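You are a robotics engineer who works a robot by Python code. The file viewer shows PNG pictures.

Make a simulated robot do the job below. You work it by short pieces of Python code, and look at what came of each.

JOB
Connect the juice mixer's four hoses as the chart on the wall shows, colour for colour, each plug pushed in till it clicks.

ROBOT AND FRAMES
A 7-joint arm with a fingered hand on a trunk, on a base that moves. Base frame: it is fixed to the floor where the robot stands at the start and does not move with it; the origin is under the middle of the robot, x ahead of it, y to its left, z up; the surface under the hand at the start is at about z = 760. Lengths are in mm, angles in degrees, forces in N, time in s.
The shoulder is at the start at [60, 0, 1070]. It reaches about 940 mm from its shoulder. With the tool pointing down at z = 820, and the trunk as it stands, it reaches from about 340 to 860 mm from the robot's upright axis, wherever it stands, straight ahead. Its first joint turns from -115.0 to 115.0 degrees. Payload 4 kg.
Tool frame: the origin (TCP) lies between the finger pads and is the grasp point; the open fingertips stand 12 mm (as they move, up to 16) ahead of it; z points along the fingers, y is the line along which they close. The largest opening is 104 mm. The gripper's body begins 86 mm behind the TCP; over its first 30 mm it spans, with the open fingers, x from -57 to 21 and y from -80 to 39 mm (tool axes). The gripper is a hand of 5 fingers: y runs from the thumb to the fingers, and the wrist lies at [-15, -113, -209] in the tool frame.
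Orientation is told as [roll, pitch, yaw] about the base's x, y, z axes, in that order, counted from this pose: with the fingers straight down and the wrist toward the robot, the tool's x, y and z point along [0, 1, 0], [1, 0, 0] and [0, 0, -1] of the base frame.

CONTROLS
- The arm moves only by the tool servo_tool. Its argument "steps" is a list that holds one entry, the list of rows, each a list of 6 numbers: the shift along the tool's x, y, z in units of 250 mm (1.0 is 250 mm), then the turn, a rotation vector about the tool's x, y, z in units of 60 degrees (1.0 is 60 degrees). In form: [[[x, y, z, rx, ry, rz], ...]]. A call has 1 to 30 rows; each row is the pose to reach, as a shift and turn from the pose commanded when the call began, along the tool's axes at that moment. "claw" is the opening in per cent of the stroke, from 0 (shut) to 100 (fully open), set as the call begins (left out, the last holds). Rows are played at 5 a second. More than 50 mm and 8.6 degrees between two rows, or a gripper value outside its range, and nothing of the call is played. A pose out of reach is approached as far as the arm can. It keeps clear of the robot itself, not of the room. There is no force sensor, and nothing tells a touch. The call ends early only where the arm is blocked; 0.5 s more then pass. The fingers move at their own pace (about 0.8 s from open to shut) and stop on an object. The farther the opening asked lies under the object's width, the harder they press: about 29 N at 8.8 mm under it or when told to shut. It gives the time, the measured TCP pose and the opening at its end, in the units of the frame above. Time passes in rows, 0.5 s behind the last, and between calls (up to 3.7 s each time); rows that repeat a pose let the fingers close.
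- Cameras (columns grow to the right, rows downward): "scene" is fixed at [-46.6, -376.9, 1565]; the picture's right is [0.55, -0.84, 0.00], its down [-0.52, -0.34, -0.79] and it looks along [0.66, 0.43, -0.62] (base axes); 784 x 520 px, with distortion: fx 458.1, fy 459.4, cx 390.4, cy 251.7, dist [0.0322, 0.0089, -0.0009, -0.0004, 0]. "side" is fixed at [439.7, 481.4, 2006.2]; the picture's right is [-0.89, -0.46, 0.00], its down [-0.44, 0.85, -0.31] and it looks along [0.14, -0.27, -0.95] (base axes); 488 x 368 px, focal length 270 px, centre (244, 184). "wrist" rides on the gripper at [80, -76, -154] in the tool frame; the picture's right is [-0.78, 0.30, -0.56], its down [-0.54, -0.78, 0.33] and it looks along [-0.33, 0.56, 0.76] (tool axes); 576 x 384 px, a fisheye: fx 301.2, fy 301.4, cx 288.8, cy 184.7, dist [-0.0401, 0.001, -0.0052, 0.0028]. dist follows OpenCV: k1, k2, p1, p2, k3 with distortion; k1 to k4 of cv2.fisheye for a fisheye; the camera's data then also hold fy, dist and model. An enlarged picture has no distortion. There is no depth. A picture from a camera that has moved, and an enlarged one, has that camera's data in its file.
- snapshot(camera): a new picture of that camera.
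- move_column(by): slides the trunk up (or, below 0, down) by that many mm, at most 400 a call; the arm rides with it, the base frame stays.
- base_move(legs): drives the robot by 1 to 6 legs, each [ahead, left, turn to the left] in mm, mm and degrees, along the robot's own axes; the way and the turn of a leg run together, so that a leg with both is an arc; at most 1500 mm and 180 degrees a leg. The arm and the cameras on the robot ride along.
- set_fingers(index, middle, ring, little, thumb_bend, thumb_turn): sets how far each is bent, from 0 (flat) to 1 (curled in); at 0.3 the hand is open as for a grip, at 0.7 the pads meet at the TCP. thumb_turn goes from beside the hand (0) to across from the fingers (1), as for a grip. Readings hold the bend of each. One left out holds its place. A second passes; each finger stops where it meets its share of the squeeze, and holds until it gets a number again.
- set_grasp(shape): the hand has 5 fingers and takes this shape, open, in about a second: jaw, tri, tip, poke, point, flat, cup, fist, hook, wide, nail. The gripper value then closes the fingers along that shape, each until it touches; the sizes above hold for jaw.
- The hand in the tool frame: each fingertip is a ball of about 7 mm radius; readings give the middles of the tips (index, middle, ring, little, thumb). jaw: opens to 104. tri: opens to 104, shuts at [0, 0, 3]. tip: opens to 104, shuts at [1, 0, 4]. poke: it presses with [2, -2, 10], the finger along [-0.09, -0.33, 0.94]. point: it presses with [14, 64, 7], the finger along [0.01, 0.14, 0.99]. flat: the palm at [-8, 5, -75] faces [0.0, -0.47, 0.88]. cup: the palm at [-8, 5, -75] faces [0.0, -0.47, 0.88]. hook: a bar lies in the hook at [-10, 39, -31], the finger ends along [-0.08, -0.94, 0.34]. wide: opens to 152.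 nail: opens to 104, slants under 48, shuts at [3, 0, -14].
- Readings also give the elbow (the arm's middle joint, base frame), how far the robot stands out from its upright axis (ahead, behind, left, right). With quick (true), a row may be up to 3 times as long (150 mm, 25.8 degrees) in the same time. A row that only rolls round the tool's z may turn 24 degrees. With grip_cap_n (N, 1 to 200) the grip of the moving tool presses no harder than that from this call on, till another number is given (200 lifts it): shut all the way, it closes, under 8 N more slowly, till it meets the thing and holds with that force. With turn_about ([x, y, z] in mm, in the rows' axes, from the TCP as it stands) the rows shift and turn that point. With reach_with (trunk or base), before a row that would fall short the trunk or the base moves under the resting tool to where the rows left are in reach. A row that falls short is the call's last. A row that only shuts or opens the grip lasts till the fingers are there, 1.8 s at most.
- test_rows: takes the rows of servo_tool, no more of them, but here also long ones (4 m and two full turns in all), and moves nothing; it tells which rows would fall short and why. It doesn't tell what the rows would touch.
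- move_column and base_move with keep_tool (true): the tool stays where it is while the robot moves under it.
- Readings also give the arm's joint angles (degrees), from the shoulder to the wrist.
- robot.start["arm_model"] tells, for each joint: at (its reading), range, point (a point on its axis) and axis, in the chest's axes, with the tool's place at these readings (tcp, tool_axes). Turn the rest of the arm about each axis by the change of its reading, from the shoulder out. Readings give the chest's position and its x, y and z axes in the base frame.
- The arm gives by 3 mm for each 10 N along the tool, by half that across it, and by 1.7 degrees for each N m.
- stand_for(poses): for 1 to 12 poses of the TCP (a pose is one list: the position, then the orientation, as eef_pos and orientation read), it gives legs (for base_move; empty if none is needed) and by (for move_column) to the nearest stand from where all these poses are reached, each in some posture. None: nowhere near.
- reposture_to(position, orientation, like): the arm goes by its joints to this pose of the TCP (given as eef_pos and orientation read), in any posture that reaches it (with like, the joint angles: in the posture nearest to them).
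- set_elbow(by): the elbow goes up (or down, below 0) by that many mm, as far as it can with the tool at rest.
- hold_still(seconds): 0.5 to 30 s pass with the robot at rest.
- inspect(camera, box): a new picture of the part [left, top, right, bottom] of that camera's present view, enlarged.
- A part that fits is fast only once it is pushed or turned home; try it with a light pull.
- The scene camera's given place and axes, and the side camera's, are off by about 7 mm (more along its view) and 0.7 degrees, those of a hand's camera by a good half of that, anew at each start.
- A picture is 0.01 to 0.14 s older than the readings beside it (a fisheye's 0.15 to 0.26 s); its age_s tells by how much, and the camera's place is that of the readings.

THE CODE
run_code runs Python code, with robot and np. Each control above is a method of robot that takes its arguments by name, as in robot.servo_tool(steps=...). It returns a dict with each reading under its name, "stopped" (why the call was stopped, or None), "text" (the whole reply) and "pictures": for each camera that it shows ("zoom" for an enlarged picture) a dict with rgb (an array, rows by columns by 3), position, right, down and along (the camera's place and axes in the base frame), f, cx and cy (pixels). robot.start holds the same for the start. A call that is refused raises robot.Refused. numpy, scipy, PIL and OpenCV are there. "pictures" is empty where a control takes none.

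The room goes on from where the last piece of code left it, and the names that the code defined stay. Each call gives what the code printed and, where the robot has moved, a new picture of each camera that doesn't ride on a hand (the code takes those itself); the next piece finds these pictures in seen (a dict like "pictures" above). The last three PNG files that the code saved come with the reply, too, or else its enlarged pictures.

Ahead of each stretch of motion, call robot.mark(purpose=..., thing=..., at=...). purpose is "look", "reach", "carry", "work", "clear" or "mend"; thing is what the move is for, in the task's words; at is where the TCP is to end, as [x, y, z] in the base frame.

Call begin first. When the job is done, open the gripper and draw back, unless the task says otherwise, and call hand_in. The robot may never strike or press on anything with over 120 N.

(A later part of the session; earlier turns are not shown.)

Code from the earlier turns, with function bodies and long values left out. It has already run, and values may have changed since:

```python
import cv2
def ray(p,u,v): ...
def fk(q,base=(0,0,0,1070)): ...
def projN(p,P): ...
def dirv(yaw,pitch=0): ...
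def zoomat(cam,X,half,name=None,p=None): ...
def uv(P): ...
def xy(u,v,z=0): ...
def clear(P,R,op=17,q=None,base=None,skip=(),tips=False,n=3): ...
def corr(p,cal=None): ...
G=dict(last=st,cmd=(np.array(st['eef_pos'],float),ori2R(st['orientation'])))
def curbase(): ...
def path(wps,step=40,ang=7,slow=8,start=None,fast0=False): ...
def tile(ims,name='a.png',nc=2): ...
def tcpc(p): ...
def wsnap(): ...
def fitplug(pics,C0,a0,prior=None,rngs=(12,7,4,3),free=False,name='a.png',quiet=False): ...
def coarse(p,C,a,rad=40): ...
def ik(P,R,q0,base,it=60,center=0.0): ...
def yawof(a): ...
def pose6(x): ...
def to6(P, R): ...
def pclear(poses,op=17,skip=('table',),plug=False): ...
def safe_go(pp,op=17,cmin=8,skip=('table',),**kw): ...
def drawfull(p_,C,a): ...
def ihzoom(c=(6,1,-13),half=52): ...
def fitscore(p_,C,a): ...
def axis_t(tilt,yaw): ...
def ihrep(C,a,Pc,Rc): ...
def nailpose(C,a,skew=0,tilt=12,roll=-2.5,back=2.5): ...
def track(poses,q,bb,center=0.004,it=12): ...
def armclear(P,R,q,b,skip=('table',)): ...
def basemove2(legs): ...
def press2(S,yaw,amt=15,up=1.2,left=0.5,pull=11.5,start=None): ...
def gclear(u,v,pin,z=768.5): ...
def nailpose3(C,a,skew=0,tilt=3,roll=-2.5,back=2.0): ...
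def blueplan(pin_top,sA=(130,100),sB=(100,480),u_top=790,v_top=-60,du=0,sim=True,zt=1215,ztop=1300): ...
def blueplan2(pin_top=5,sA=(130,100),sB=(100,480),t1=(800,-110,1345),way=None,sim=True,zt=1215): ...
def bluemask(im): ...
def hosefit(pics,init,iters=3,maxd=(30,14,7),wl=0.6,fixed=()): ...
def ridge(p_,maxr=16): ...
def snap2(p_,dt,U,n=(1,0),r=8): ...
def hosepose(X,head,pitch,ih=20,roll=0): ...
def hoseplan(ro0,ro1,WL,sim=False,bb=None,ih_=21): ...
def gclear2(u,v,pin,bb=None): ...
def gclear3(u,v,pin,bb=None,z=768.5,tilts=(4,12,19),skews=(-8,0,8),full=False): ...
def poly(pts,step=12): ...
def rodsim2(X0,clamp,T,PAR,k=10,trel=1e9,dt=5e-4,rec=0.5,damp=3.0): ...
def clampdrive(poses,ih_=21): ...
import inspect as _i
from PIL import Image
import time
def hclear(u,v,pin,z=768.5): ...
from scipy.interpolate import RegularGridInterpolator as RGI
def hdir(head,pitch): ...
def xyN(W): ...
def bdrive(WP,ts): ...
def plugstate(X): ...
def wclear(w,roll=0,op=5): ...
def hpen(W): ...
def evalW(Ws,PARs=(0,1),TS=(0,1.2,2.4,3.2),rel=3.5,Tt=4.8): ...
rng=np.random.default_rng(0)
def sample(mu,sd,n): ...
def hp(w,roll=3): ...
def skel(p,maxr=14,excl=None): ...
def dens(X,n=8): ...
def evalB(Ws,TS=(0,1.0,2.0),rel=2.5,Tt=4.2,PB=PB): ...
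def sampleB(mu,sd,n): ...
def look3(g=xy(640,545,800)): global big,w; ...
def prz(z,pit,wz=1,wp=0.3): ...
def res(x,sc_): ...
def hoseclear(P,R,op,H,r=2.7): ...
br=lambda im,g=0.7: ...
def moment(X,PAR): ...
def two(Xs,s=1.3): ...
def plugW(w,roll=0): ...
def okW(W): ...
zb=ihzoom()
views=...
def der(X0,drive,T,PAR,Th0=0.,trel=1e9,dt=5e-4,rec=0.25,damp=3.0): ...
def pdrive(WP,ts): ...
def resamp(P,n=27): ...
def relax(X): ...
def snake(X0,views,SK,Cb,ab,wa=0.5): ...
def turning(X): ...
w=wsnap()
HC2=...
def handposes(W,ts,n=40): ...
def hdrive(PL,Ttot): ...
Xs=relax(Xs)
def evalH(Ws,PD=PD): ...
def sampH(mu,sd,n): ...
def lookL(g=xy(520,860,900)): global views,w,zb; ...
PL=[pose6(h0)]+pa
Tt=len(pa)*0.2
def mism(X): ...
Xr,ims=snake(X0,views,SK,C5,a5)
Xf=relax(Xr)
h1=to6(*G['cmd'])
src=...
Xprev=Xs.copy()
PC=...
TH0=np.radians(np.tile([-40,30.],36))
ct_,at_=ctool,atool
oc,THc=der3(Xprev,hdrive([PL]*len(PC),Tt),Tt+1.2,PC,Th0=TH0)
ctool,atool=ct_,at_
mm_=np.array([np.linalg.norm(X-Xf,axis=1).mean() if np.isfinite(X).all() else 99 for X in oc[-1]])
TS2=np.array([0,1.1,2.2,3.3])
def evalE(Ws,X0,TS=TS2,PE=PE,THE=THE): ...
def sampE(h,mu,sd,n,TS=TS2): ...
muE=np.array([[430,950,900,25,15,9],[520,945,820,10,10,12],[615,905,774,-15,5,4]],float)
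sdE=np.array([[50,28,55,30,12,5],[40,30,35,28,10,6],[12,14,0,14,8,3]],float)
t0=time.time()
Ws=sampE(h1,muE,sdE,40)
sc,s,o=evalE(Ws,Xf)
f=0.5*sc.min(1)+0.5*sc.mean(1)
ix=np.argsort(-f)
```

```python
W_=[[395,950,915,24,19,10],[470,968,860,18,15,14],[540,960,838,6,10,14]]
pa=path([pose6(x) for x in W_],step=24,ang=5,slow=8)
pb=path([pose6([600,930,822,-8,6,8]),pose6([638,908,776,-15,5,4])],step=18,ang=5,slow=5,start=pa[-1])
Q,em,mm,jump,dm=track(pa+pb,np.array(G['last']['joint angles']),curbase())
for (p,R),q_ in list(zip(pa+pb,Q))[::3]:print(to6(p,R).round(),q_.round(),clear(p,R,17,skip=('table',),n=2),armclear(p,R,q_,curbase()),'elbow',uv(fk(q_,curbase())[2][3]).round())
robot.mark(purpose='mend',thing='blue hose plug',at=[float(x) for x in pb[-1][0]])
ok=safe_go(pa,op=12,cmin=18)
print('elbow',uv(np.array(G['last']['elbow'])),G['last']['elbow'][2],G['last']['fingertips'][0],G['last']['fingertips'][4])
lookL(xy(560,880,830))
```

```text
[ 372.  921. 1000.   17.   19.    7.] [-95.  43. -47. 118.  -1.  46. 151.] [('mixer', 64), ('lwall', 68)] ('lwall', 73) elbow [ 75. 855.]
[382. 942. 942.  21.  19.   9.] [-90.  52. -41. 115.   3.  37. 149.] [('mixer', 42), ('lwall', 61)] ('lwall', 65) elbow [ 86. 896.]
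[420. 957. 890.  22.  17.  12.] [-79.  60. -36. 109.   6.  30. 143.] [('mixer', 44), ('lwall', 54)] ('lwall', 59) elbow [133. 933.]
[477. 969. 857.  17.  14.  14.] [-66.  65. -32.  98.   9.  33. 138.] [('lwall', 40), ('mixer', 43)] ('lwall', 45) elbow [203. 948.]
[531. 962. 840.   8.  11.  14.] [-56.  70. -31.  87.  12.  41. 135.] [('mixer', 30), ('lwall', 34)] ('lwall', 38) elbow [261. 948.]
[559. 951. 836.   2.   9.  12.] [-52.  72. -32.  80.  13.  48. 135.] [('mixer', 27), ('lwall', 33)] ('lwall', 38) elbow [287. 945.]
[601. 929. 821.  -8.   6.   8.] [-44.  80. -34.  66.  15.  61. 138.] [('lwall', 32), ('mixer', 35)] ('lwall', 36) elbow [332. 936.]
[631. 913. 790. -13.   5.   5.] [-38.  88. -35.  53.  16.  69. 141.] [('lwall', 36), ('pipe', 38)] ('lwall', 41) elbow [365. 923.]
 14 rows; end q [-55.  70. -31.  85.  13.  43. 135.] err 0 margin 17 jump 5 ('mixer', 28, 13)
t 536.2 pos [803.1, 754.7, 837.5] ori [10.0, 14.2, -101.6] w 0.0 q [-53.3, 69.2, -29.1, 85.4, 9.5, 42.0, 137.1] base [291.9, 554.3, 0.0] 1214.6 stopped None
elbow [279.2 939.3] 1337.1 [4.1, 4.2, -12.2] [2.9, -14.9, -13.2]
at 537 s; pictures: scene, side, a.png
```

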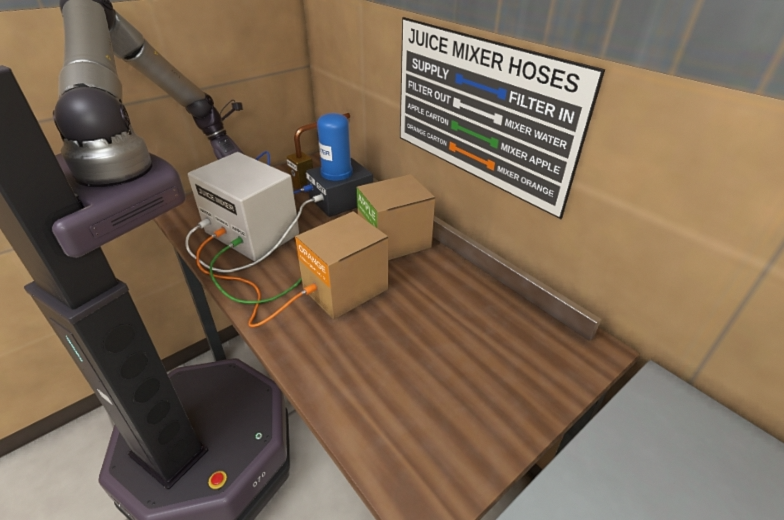

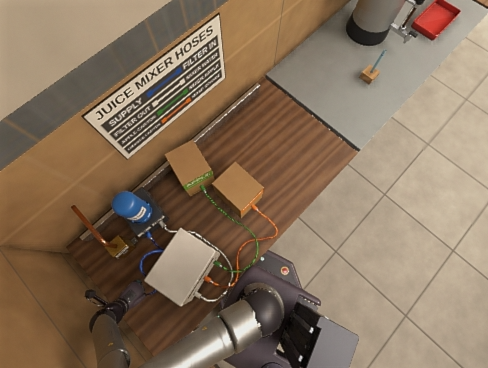

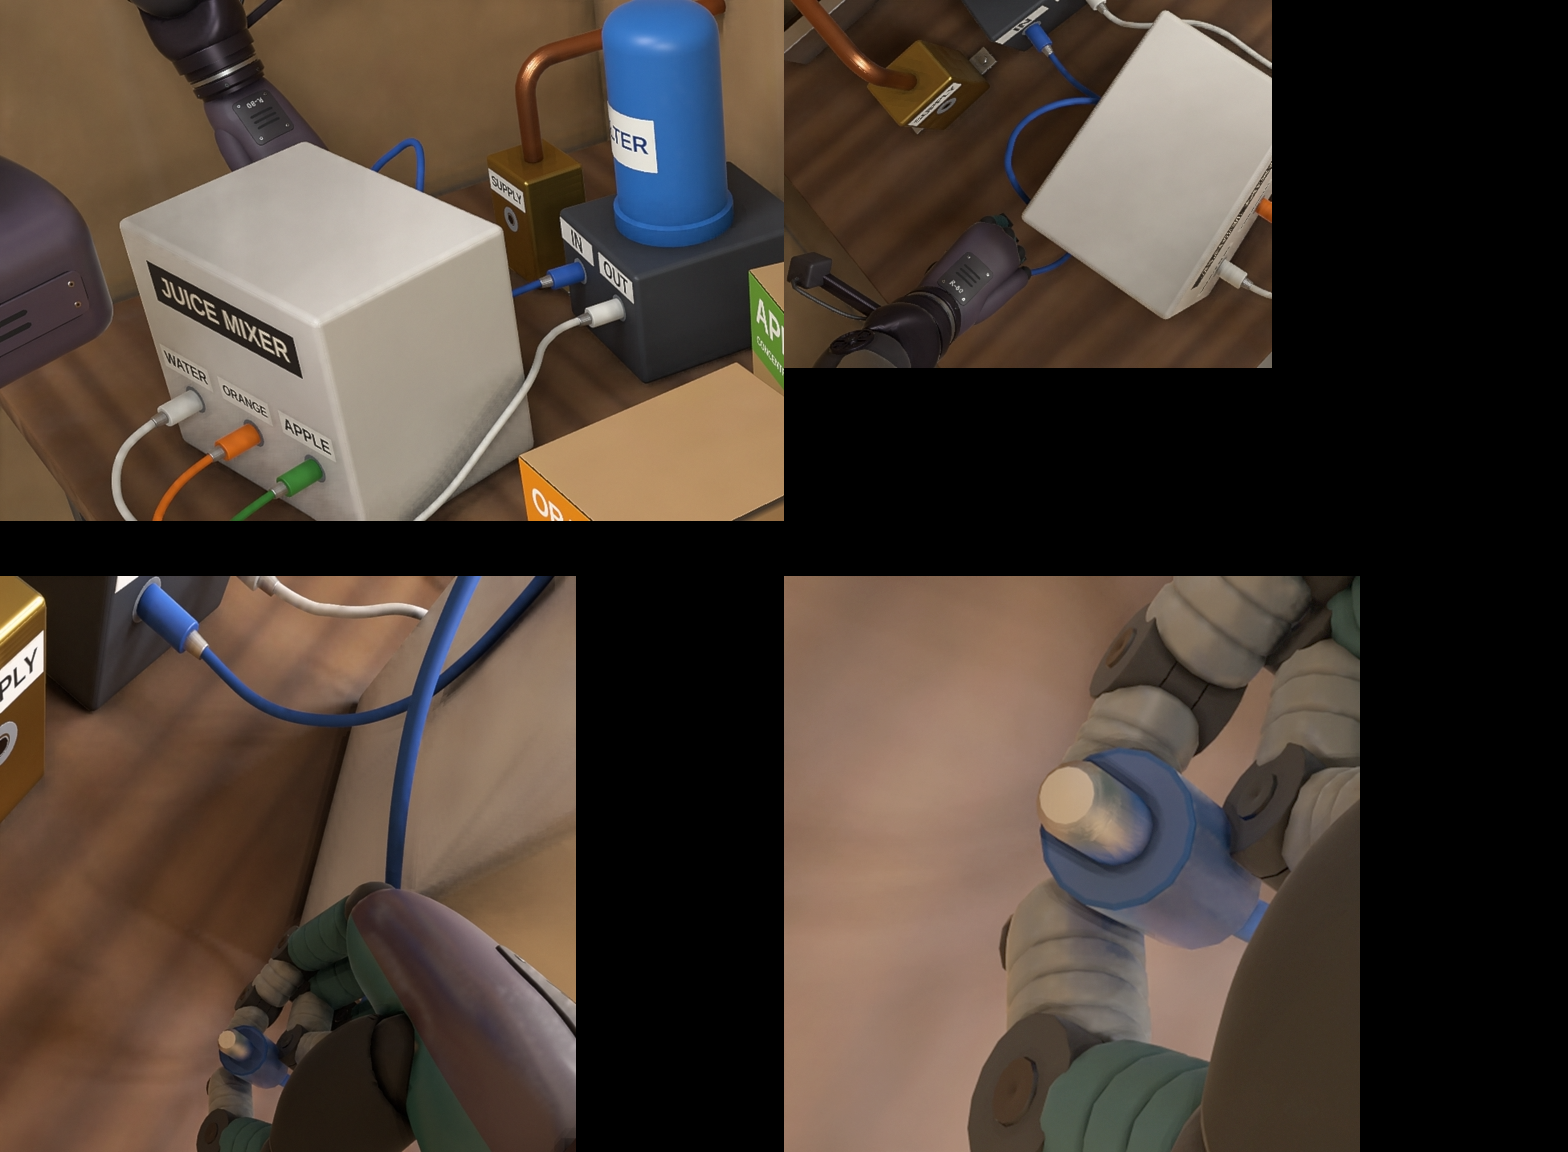

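```python
Pc,Rc=tcpc(w);res_=[]
for t_ in (-45,-36):
    for y_ in (-18,-8):
        a_=Rc@axis_t(t_,y_);C_,a_=fitplug([zb],coarse(zb,Pc+Rc@ctool,a_,40),a_,prior=lambda C,a:[(Rc[:,0]@(C-Pc)-1.5)/3.0],name=None,rngs=(14,8,5,3),quiet=True);res_.append((fitscore(zb,C_,a_),C_,a_))
s_,C5,a5=max(res_,key=lambda r:r[0]);print(s_,end=' ');ihrep(C5,a5,Pc,Rc);print(uv(C5),C5[2],yawof(a5)+17.5,np.degrees(np.arcsin(a5[2])))
views=[corr(zoomat('scene',xy(560,830,920),50,None)),corr(zoomat('side',xy(560,870,850),40,None)),corr(zoomat('wrist',xy(560,810,900),120,None,w))]
tile([br(v_['rgb']) for v_ in views]+[cv2.resize(br(w['rgb']),None,fx=1.36,fy=1.36)],'a.png',2)
```

```text
71 tool c [  2.9  -3.3 -24. ] tilt -36.7 yaw -19.2 tip [ 24.  -12.5 -39.7]
[539.3 958.7] 861.9150903457145 18.996044692413015 48.18034459518159
at 537 s; pictures: a.png
```

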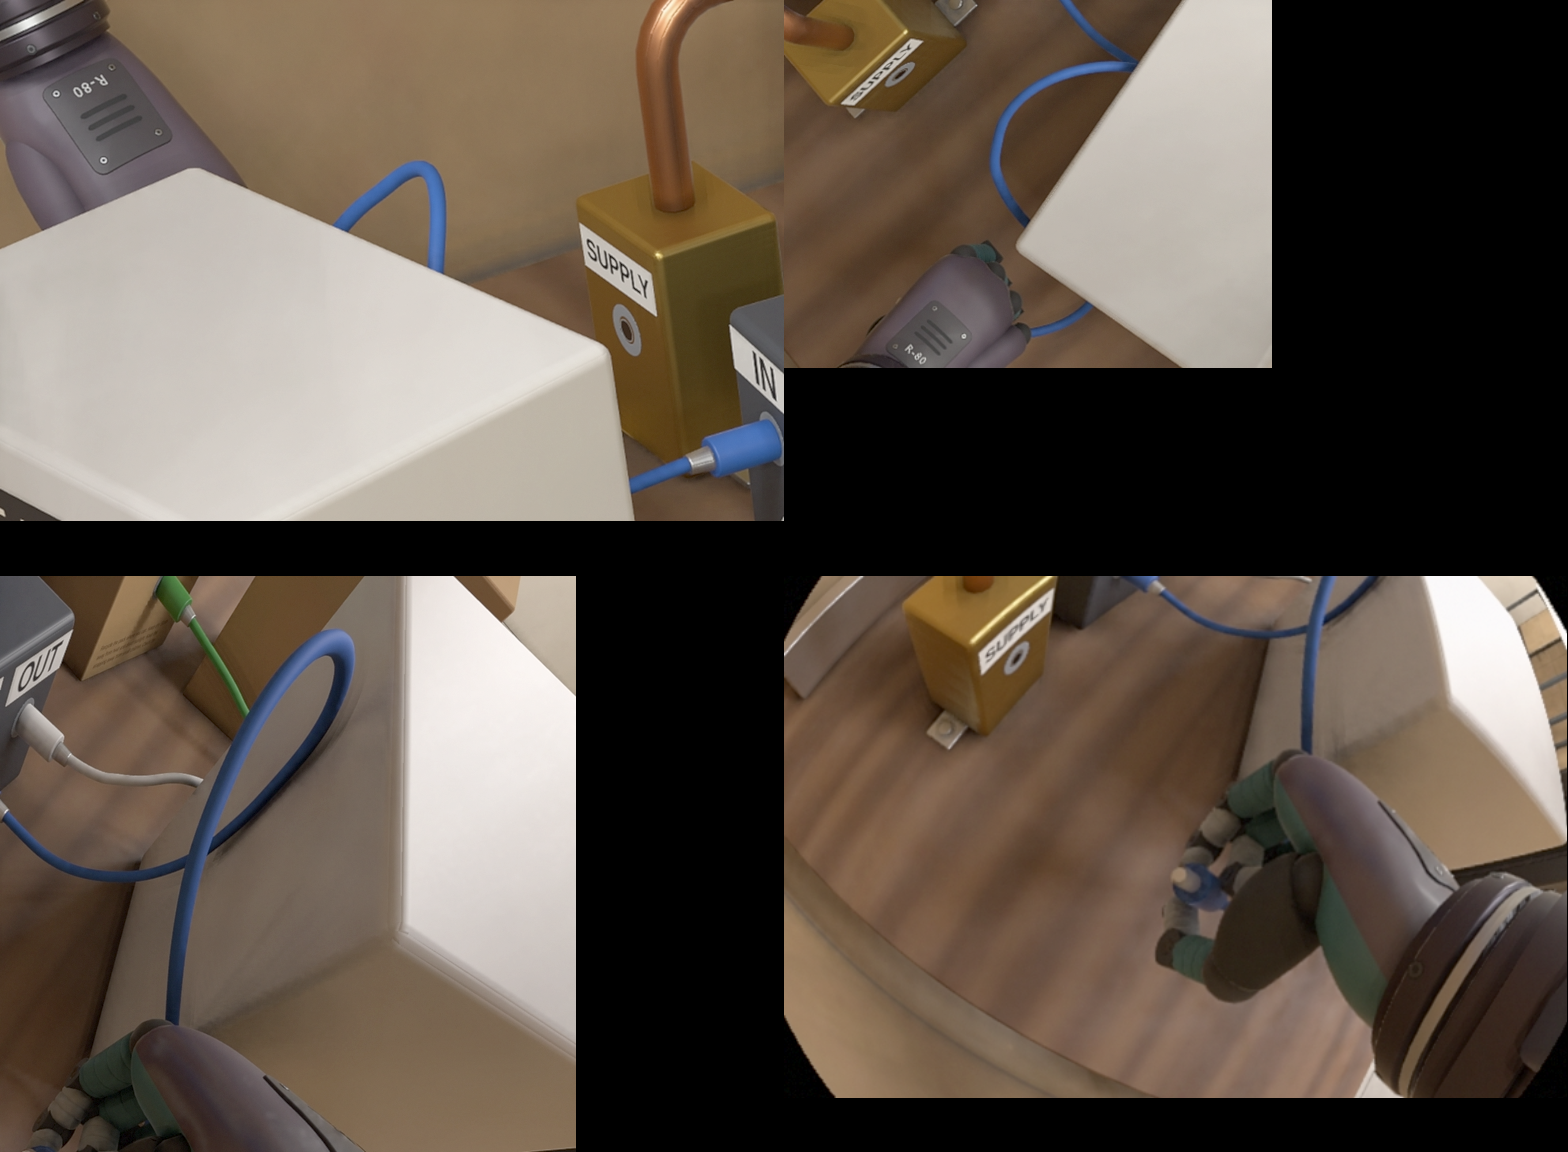

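```python
pb=path([pose6([585,945,810,-3,7,11]),pose6([632,915,778,-10,4,4])],step=16,ang=4,slow=5)
robot.mark(purpose='mend',thing='blue hose plug',at=[float(x) for x in pb[-1][0]])
print(pclear(pb,op=45).round())
ok=safe_go(pb,op=12,cmin=18)
print('elbow',uv(np.array(G['last']['elbow'])),G['last']['elbow'][2],G['last']['fingertips'][0],G['last']['fingertips'][4])
def lookS():
    global w,views,zb
    w=wsnap();zb=ihzoom()
    views=[corr(zoomat('scene',xy(590,850,880),55,None)),corr(zoomat('side',xy(580,880,830),40,None))]
    tile([br(v_['rgb']) for v_ in views]+[cv2.resize(br(w['rgb']),None,fx=1.36,fy=1.36),br(zb['rgb'])],'a.png',2)
lookS()
```

```text
[28. 29. 30. 30. 30. 29. 29. 30. 31. 32.]
 10 rows; end q [-37.  89. -33.  50.  13.  69. 140.] err 0 margin 32 jump 5 ('mixer', 28, 0)
t 539.3 pos [878.0, 682.5, 777.2] ori [4.1, 4.1, -117.5] w 0.0 q [-36.7, 88.4, -30.7, 51.9, 11.0, 68.0, 140.7] base [291.9, 554.3, 0.0] 1214.6 stopped None
elbow [375.9 917.2] 1223.3 [4.1, 4.2, -12.2] [1.7, -14.3, -12.9]
at 539 s; pictures: scene, side, a.png
```

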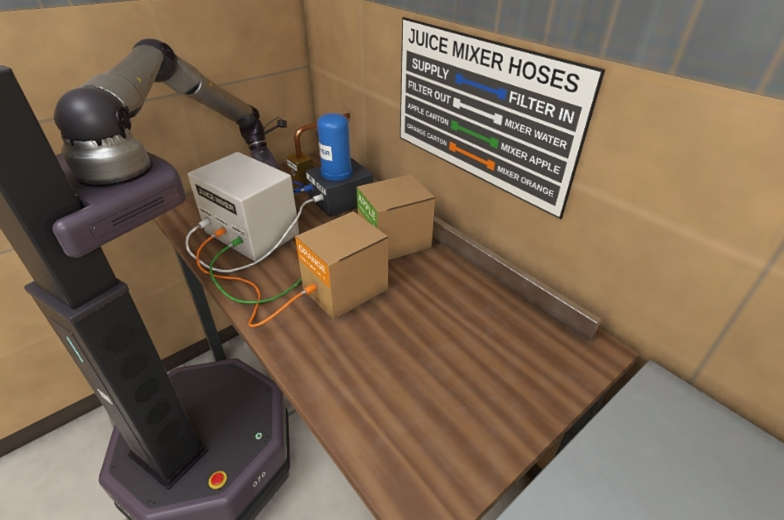

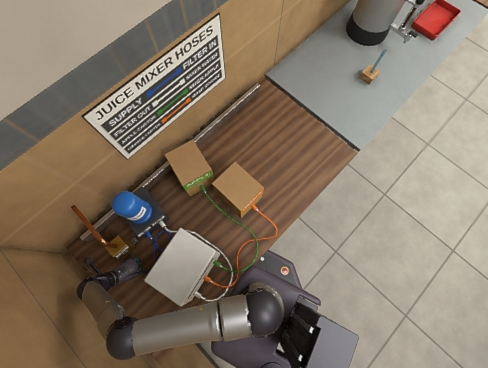

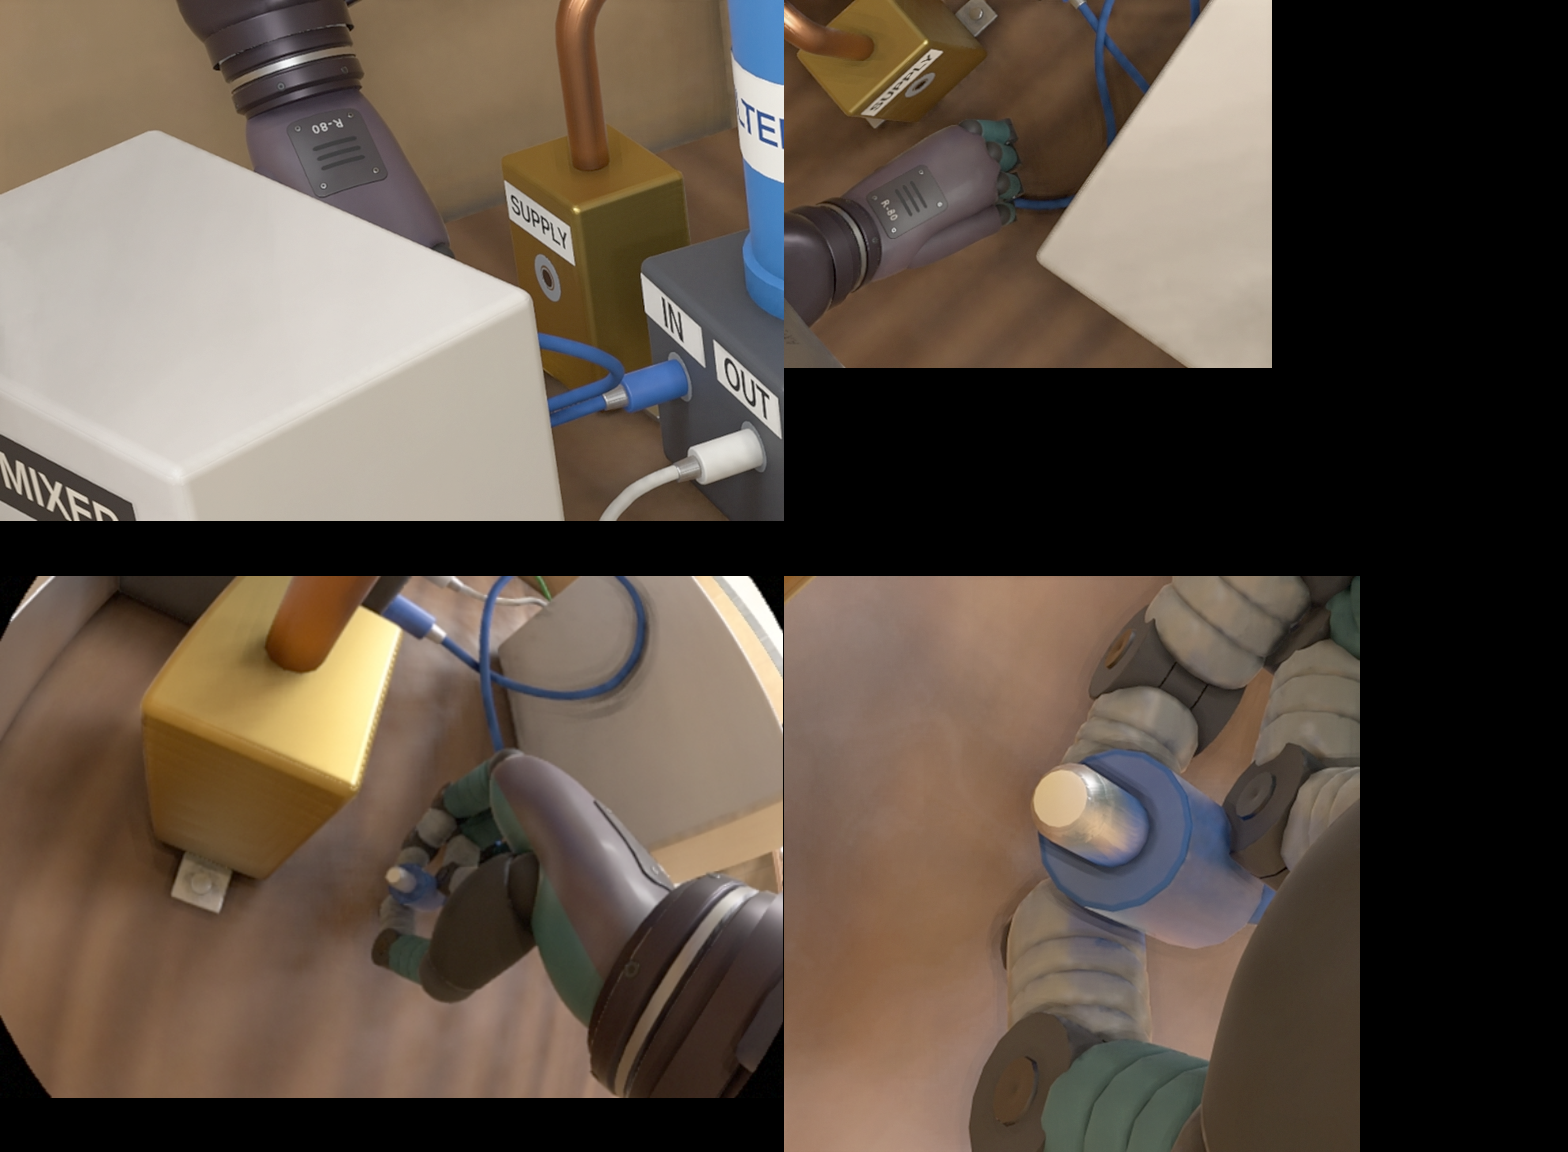

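```python
for u_,v_ in [(630,915),(640,905),(645,900),(640,920),(635,895),(625,900)]:print(u_,v_,[gclear3(u_,v_,p_) for p_ in (0,15,30,45,60,75)])
views=[corr(zoomat('scene',xy(600,780,850),40,None)),corr(zoomat('side',xy(590,810,830),35,None)),corr(zoomat('wrist',xy(590,790,830),110,None,w))]
SK=[skel(p,m_) for p,m_ in zip(views,(12,8,8))]
Pc,Rc=tcpc(w);C5=Pc+Rc@np.array([2.9,-3.3,-24.]);a5=Rc@axis_t(-36.7,-19)
tile([br(v_['rgb']) for v_ in views],'a.png',2)
```

```text
630 915 [26, 40, 41, 30, 20, 11]
640 905 [36, 37, 33, 22, 10, 1]
645 900 [36, 36, 28, 17, 5, -4]
640 920 [21, 34, 33, 22, 12, 1]
635 895 [42, 42, 36, 25, 13, -2]
625 900 [37, 41, 41, 32, 23, 0]
at 539 s; pictures: a.png
```

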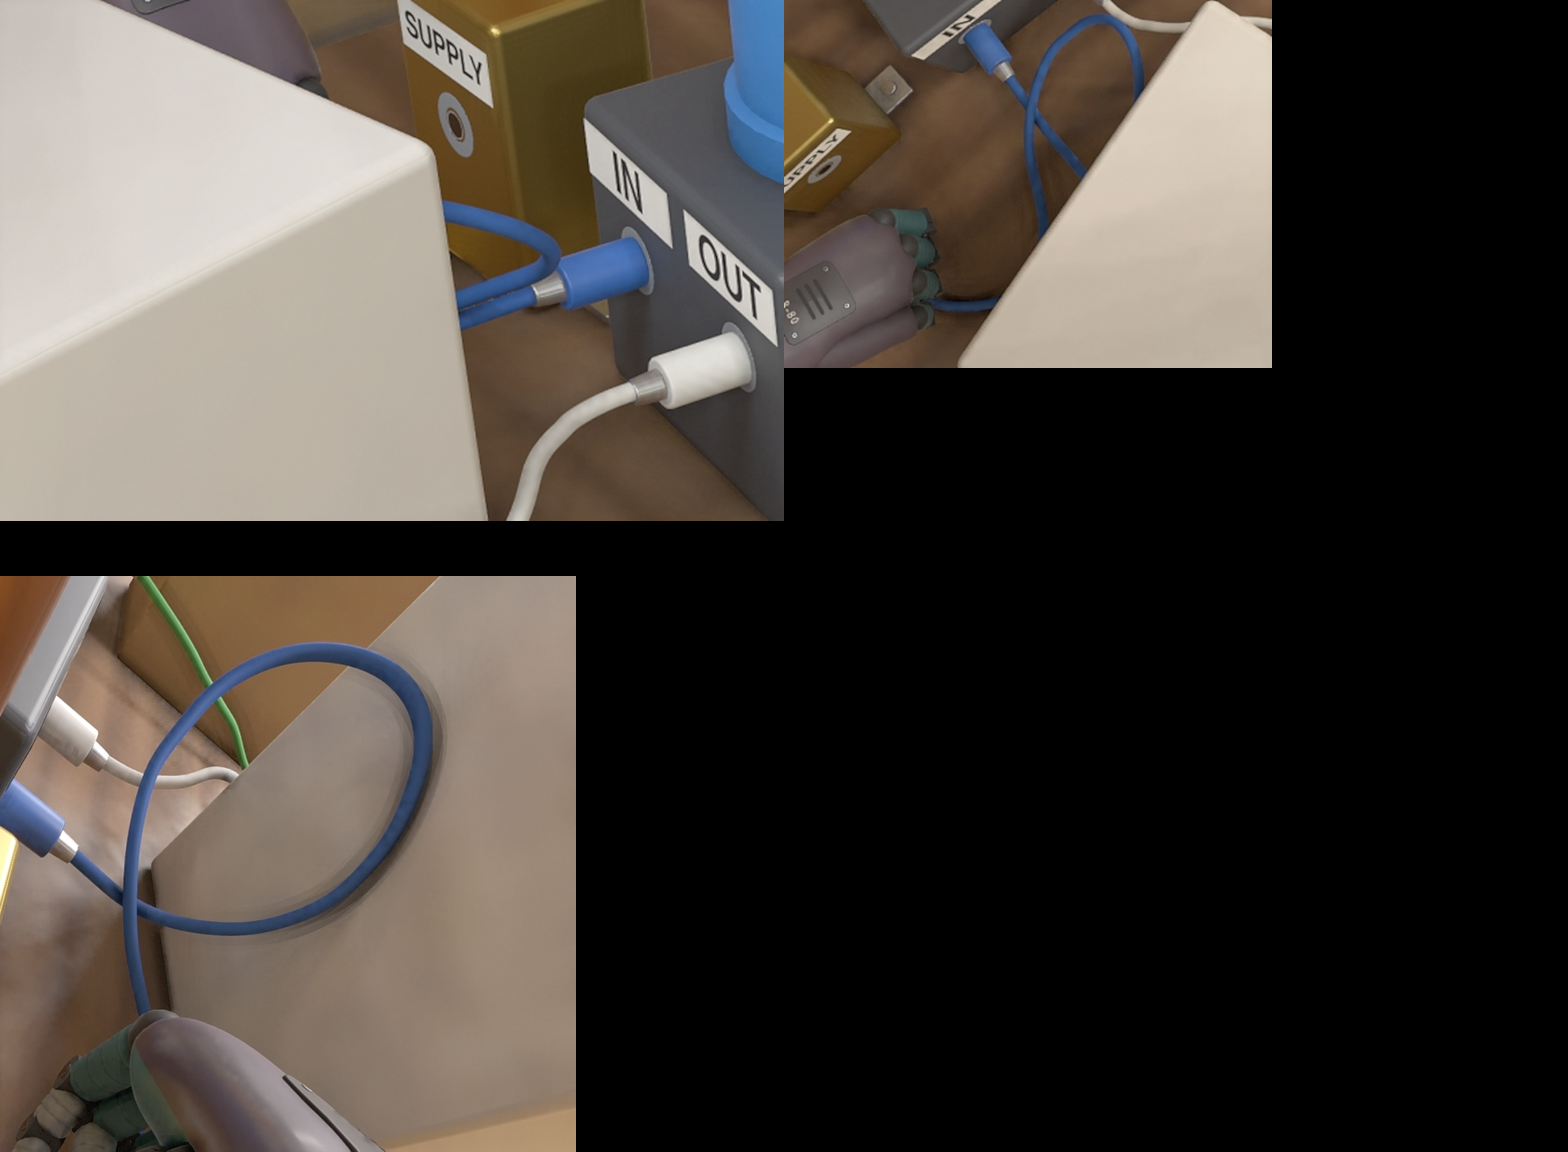

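```python
g0=np.array([uv(C5+a5*25).tolist()+[(C5+a5*25)[2]],uv(C5).tolist()+[C5[2]],(614,912,784),(585,900,772),(560,870,778),(565,830,800),(600,795,830),(635,760,850),(635,725,870),(600,710,885),(565,730,890),(550,765,870),(570,785,835),(626,780,820),(651,780,820),(676,777,820)],float)
X0=resamp(xyN(g0));X0[-2:]=Xf[-2:];print(np.linalg.norm(np.diff(X0,axis=0),axis=1).mean())
SK[0]=SK[0][SK[0][:,0]<558]
Xr,ims=snake(X0,views,SK,C5,a5);tile(ims,'b.png',2);Xg=relax(Xr)
gu2=np.arange(540,661,20);gv2=np.arange(880,1041,20);gp2=np.arange(-15,166,15)
HC2=RGI((gu2,gv2,gp2),np.array([[[hclear(u,v,p)[0] for p in gp2] for v in gv2] for u in gu2],float),bounds_error=False,fill_value=-40)
ctool,atool=np.array([2.9,-3.3,-24.]),axis_t(-36.7,-19);h2=to6(*G['cmd'])
PF=np.array([[2e6,400,0.7,0.7,2e3],[2e6,400,0.7,0.7,10e3],[1.8e6,400,0.7,0.5,22e3],[1e6,400,0.7,0.5,25e3]])
C_=[[632,915,770,-10,4,4],[630,905,770,0,4,0],[625,935,770,20,4,0],[615,955,770,35,4,0],[625,970,770,45,4,0],[600,975,770,50,4,0],[610,990,770,60,4,0],[590,1000,770,65,4,0]]
Ws=np.array([[h2,c] for c in C_],float);TS_=np.array([0,1.0]);k=len(PF);n=len(Ws)
o,TH=der3(Xg,hdrive([handposes(W,TS_) for W in Ws for _ in range(k)],1.0),2.6,np.tile(PF,(n,1)),Th0=np.radians(40),trel=1.3)
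s=plugstate(o[-1]);g=HC2(s[:,[0,1,3]])
for i in range(n):print(C_[i],clear(*pose6(C_[i]),45,skip=('table',),n=1),s[i*k:i*k+k][:,[0,1,3]].round().astype(int).tolist(),g[i*k:i*k+k].round())
```

```text
23.29436513232708
[(651, 920, 817), (633, 917, 801), (615, 915, 783), (597, 910, 767), (579, 897, 757), (565, 878, 756), (560, 856, 763), (566, 837, 777), (579, 822, 790), (597, 809, 802), (616, 794, 813), (630, 775, 823), (637, 755, 838), (637, 735, 855), (629, 715, 873), (613, 703, 891), (591, 702, 905), (567, 714, 908), (548, 732, 901), (541, 751, 884), (545, 765, 862), (559, 774, 843), (578, 780, 829), (602, 782, 822), (627, 783, 822), (651, 780, 820), (676, 777, 820)] [25. 25. 25. 24. 24. 24. 24. 25. 25. 25. 25. 26. 27. 27. 27. 27. 27. 27.
 27. 26. 25. 25. 25. 25. 25. 25.]
[632, 915, 770, -10, 4, 4] [('lwall', 32)] [[643, 937, 76], [643, 936, 61], [635, 939, 50], [638, 935, 32]] [-0.  8. 23. 30.]
[630, 905, 770, 0, 4, 0] [('lwall', 31)] [[640, 932, 73], [637, 928, 51], [626, 932, 47], [629, 931, 34]] [ 3. 20. 32. 34.]
[625, 935, 770, 20, 4, 0] [('lwall', 18)] [[627, 946, 79], [623, 946, 62], [619, 950, 56], [622, 948, 43]] [15. 26. 32. 34.]
[615, 955, 770, 35, 4, 0] [('lwall', 4)] [[615, 963, 85], [614, 963, 72], [612, 965, 65], [616, 962, 52]] [27. 29. 31. 31.]
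[625, 970, 770, 45, 4, 0] [('lwall', -11)] [[624, 977, 84], [623, 977, 75], [623, 977, 67], [627, 974, 54]] [26. 28. 29. 23.]
[600, 975, 770, 50, 4, 0] [('lwall', -15)] [[599, 982, 91], [598, 981, 82], [599, 981, 74], [604, 978, 61]] [30. 30. 30. 31.]
[610, 990, 770, 60, 4, 0] [('lwall', -25)] [[608, 997, 90], [608, 994, 85], [609, 993, 75], [613, 991, 62]] [28. 28. 27. 21.]
[590, 1000, 770, 65, 4, 0] [('lwall', -32)] [[588, 1007, 96], [588, 1003, 90], [590, 1002, 80], [594, 1000, 67]] [27. 29. 29. 20.]
at 539 s; pictures: b.png
```

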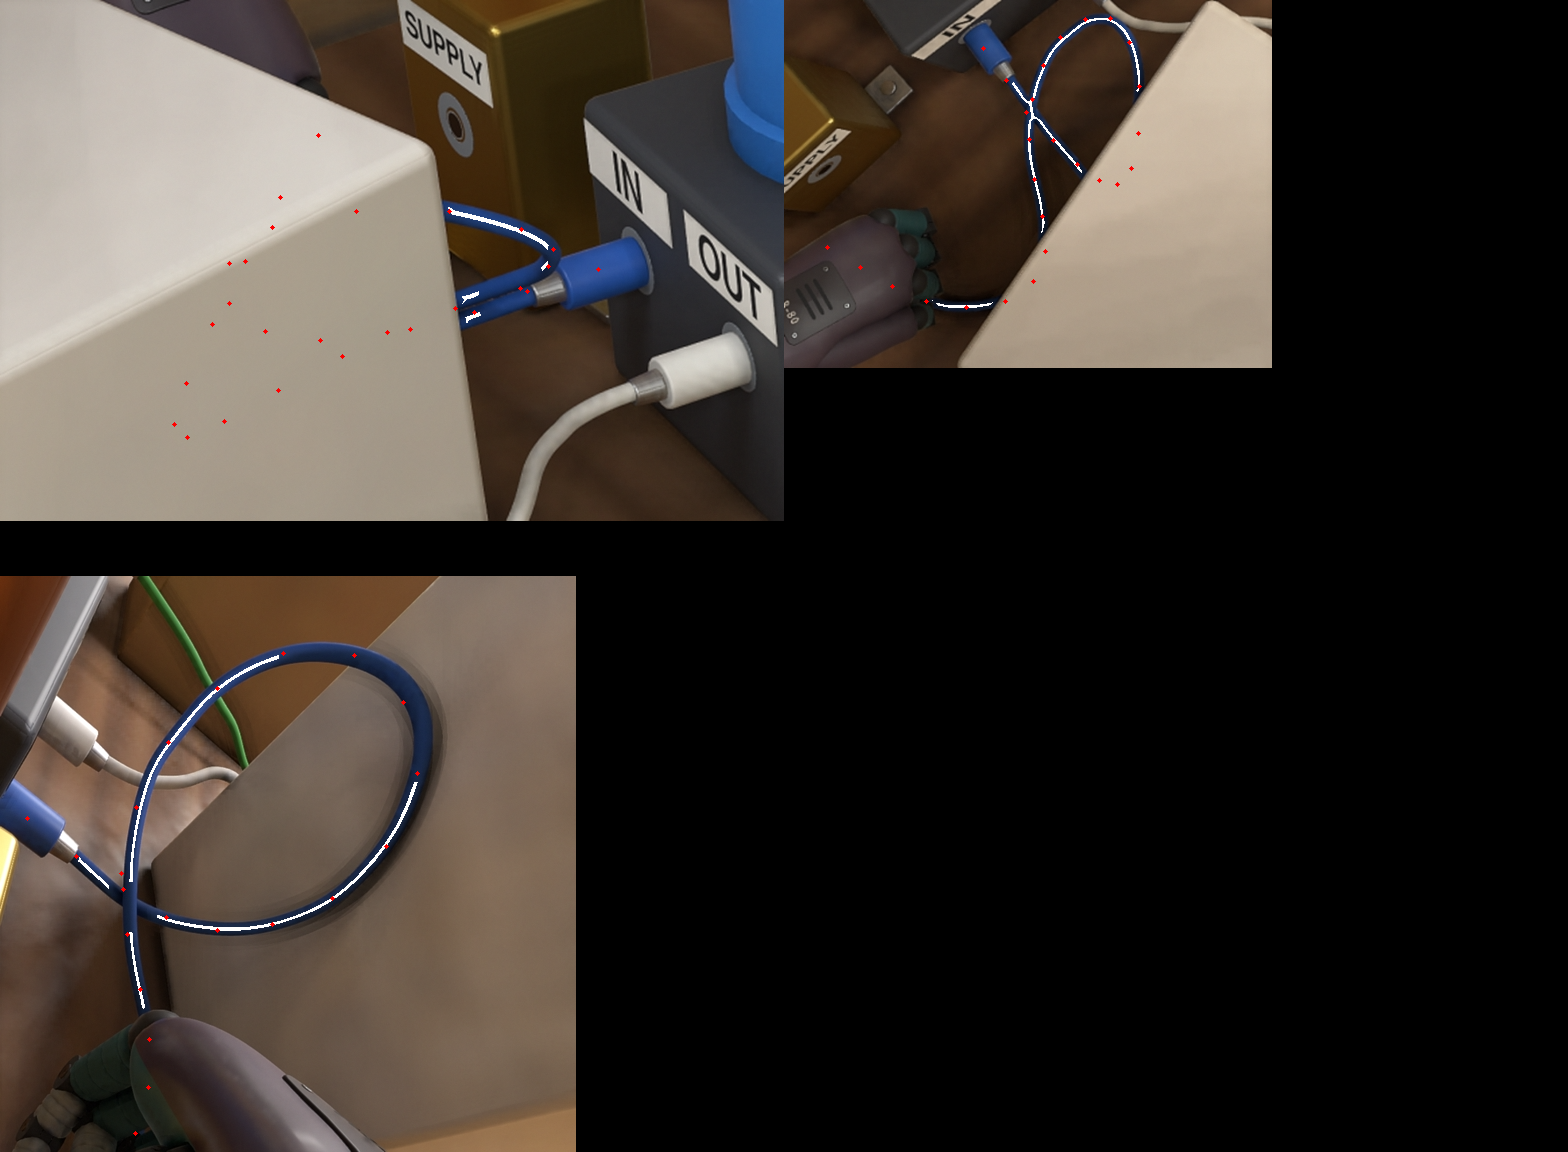

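```python
E=[622,935,771,18,8,3]
pa=path([pose6(E)],step=10,ang=6,slow=5);P0_,R0_=pa[-1]
pb=[(P0_,R0_)]*3+path([pose6([618,938,806,30,14,0])],step=12,ang=5,slow=6,start=pa[-1])
print(pclear(pa+pb,op=42).round())
robot.mark(purpose='mend',thing='blue hose plug',at=[float(x) for x in P0_])
if safe_go(pa,op=12,cmin=15):
    robot.mark(purpose='clear',thing='blue hose plug',at=[float(x) for x in pb[-1][0]])
    safe_go(pb,op=42,cmin=15,claw=38)
lookS()
```

```text
[31. 29. 28. 28. 29. 30. 30. 30. 30. 32. 35. 39. 39. 38.]
 6 rows; end q [-47.  86. -33.  65.   4.  47. 128.] err 0 margin 33 jump 5 ('lwall', 26, 2)
t 540.9 pos [875.5, 704.9, 769.1] ori [7.9, 2.8, -89.8] w 0.0 q [-46.4, 86.0, -32.5, 65.4, 2.6, 47.4, 129.4] base [291.9, 554.3, 0.0] 1214.6 stopped None
 8 rows; end q [-55.  82. -38.  78.  -0.  33. 127.] err 0 margin 43 jump 4 ('lwall', 29, 0)
t 544.2 pos [871.5, 709.7, 804.8] ori [14.0, -0.1, -77.6] w 40.8 q [-54.4, 81.1, -36.2, 78.8, -3.9, 33.4, 130.2] base [291.9, 554.3, 0.0] 1214.7 stopped None
at 544 s; pictures: scene, side, a.png
```

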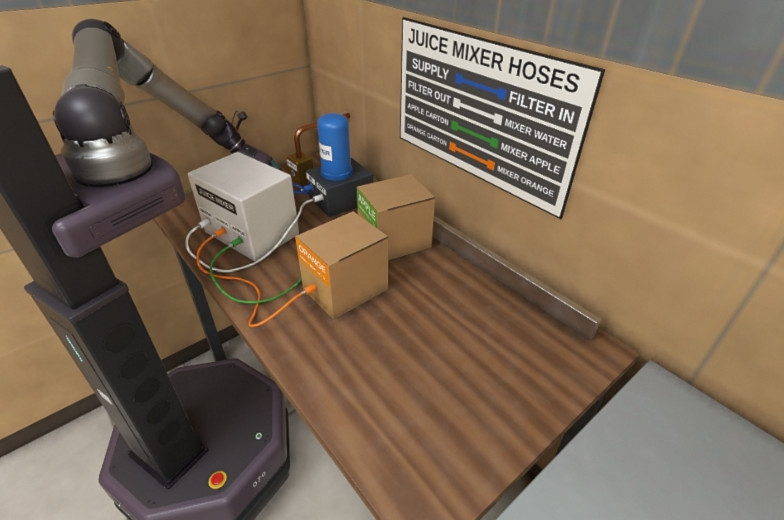

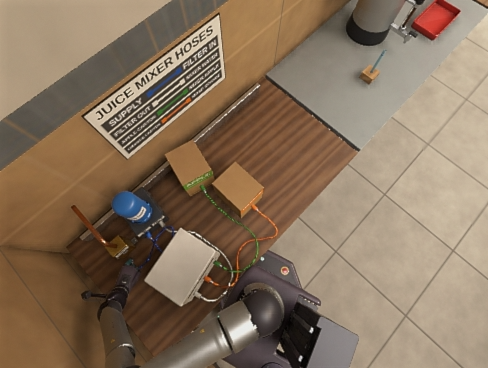

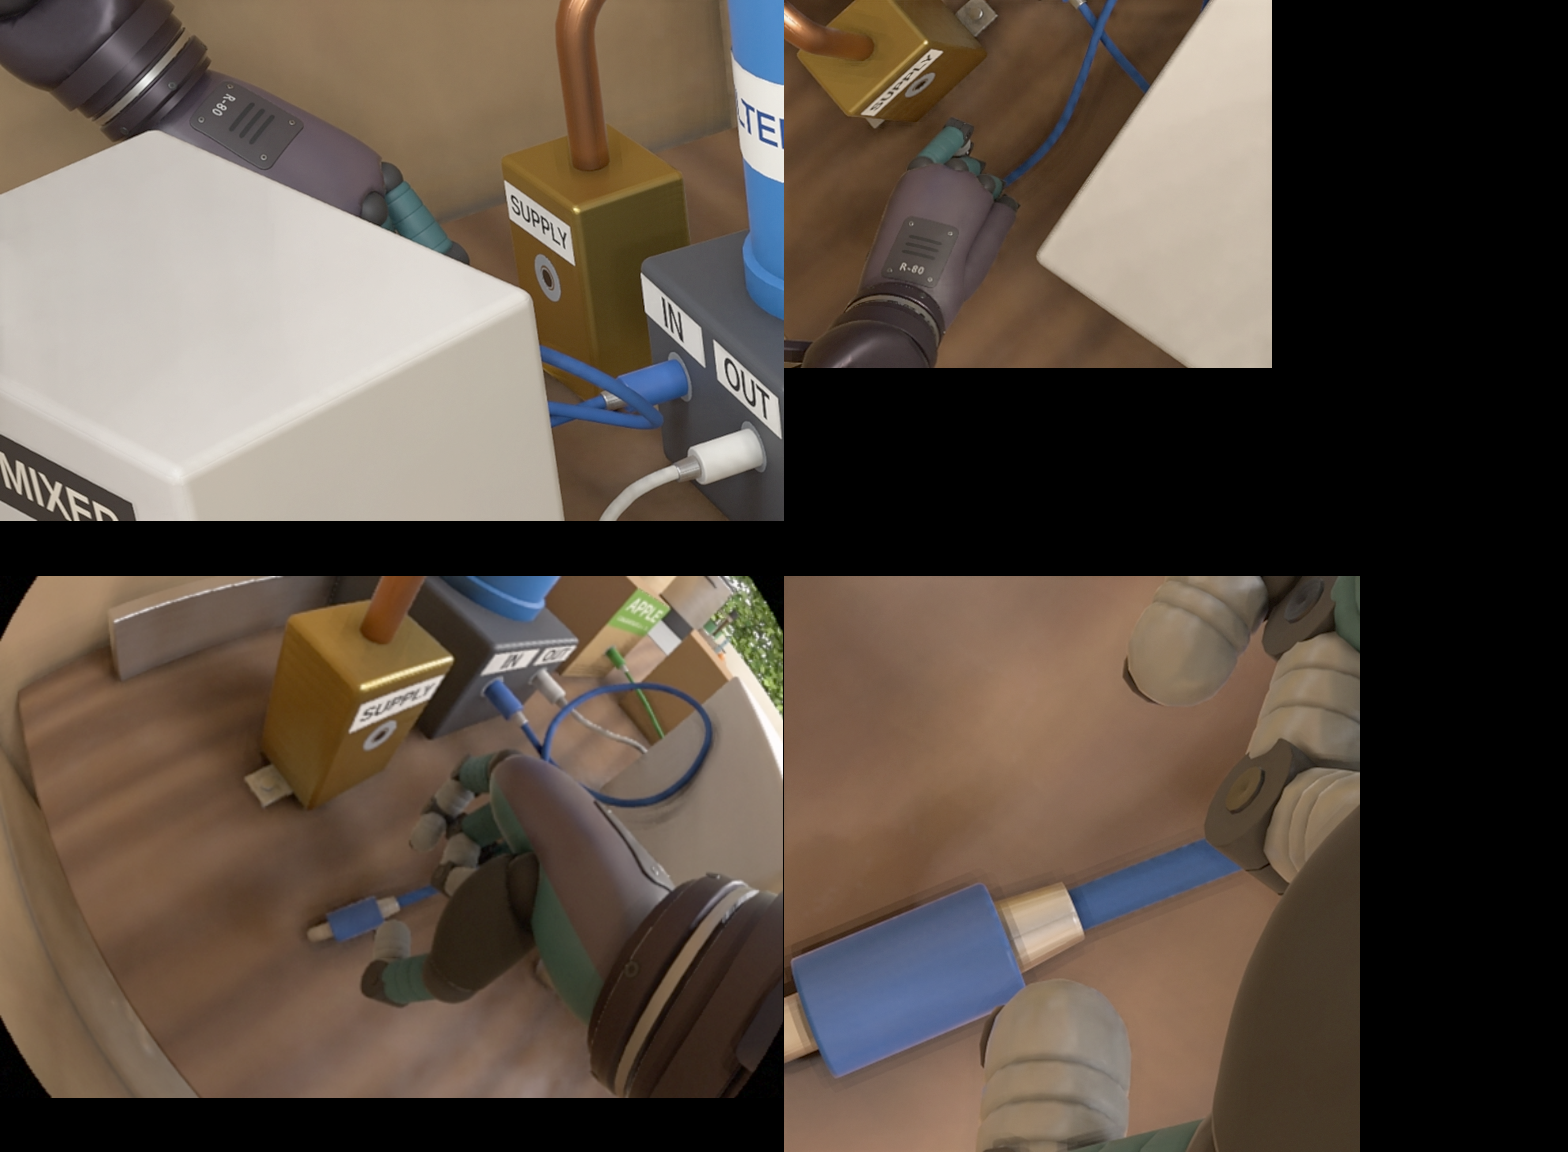

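```python
o_,d_=ray(zb,905-784,980-576);Cg=o_+d_*(768.5-o_[2])/d_[2];print(uv(Cg))
pw=corr(zoomat('wrist',Cg,55,None,w));res_=[]
for pin0 in (62,70,78):
    C_,a_=fitplug([pw],coarse(pw,Cg,dirv(pin0-17.5),30),dirv(pin0-17.5),prior=lambda C,a:[(C[2]-768.7)/0.7,a[2]/0.06],name=None,quiet=True);res_.append((fitscore(pw,C_,a_),C_,a_));print(res_[-1][0],uv(C_),C_[2].round(1),round(yawof(a_)+17.5,1),round(np.degrees(np.arcsin(a_[2])),1))
_,Cb,ab=max(res_,key=lambda r:r[0]);Image.fromarray(br(drawfull(pw,Cb,ab))).save('b.png')
for sk in (-10,-5,0,5):
  for tl in (6,12,18,24):
    P_,R_=nailpose(Cb,ab,sk,tl);q_,e=ik(P_,R_,np.array(G['last']['joint angles']),curbase(),it=30)
    print(sk,tl,clear(P_,R_,27,skip=('table',),tips=True,n=2),armclear(P_,R_,q_,curbase()),q_.round())
views=[corr(zoomat('scene',xy(600,780,850),40,None)),corr(zoomat('side',xy(600,830,820),40,None)),corr(zoomat('wrist',xy(600,780,830),110,None,w))]
tile([br(v_['rgb']) for v_ in views],'a.png',2)
```

```text
[621.8 949.8]
32 [622.8 949. ] 768.8 61.1 1.3
68 [621.6 949.7] 769.3 74.4 -1.9
83 [621.8 949.6] 769.4 76.6 -1.8
-10 6 [('supply', 19), ('lwall', 25)] ('mixer', 56) [-55.  87. -37.  82. -18.   9. 114.]
-10 12 [('supply', 20), ('mixer', 28)] ('mixer', 40) [-58.  90. -41.  85. -16.   1. 119.]
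-10 18 [('mixer', 14), ('supply', 21)] ('mixer', 24) [-61.  93. -44.  88. -13.  -7. 125.]
-10 24 [('mixer', 1), ('supply', 22)] ('mixer', 9) [-64.  98. -48.  90.  -8. -14. 130.]
-5 6 [('supply', 18), ('lwall', 30)] ('mixer', 45) [-55.  88. -38.  84. -19.   4. 112.]
-5 12 [('supply', 18), ('mixer', 19)] ('mixer', 28) [-58.  90. -42.  87. -17.  -4. 118.]
-5 18 [('mixer', 4), ('supply', 19)] ('mixer', 12) [-61.  94. -45.  89. -13. -12. 123.]
-5 24 [('mixer', -10), ('supply', 20)] ('mixer', -4) [-64.  98. -49.  91.  -8. -20. 127.]
0 6 [('supply', 17), ('mixer', 26)] ('mixer', 34) [-56.  88. -40.  85. -21.  -1. 111.]
0 12 [('mixer', 9), ('supply', 17)] ('mixer', 16) [-58.  91. -43.  88. -18. -10. 116.]
0 18 [('mixer', -7), ('supply', 17)] ('mixer', -1) [-61.  95. -46.  90. -14. -18. 120.]
0 24 [('mixer', -23), ('supply', 18)] ('mixer', -18) [-63.  99. -49.  92.  -9. -25. 124.]
5 6 [('mixer', 16), ('supply', 18)] ('mixer', 23) [-56.  89. -41.  87. -23.  -6. 110.]
5 12 [('mixer', -1), ('supply', 17)] ('mixer', 5) [-58.  92. -45.  89. -19. -15. 114.]
5 18 [('mixer', -19), ('supply', 17)] ('mixer', -14) [-60.  96. -48.  91. -15. -23. 118.]
5 24 [('mixer', -36), ('supply', 17)] ('mixer', -31) [-62. 100. -50.  92. -10. -30. 122.]
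at 544 s; pictures: b.png, a.png
```

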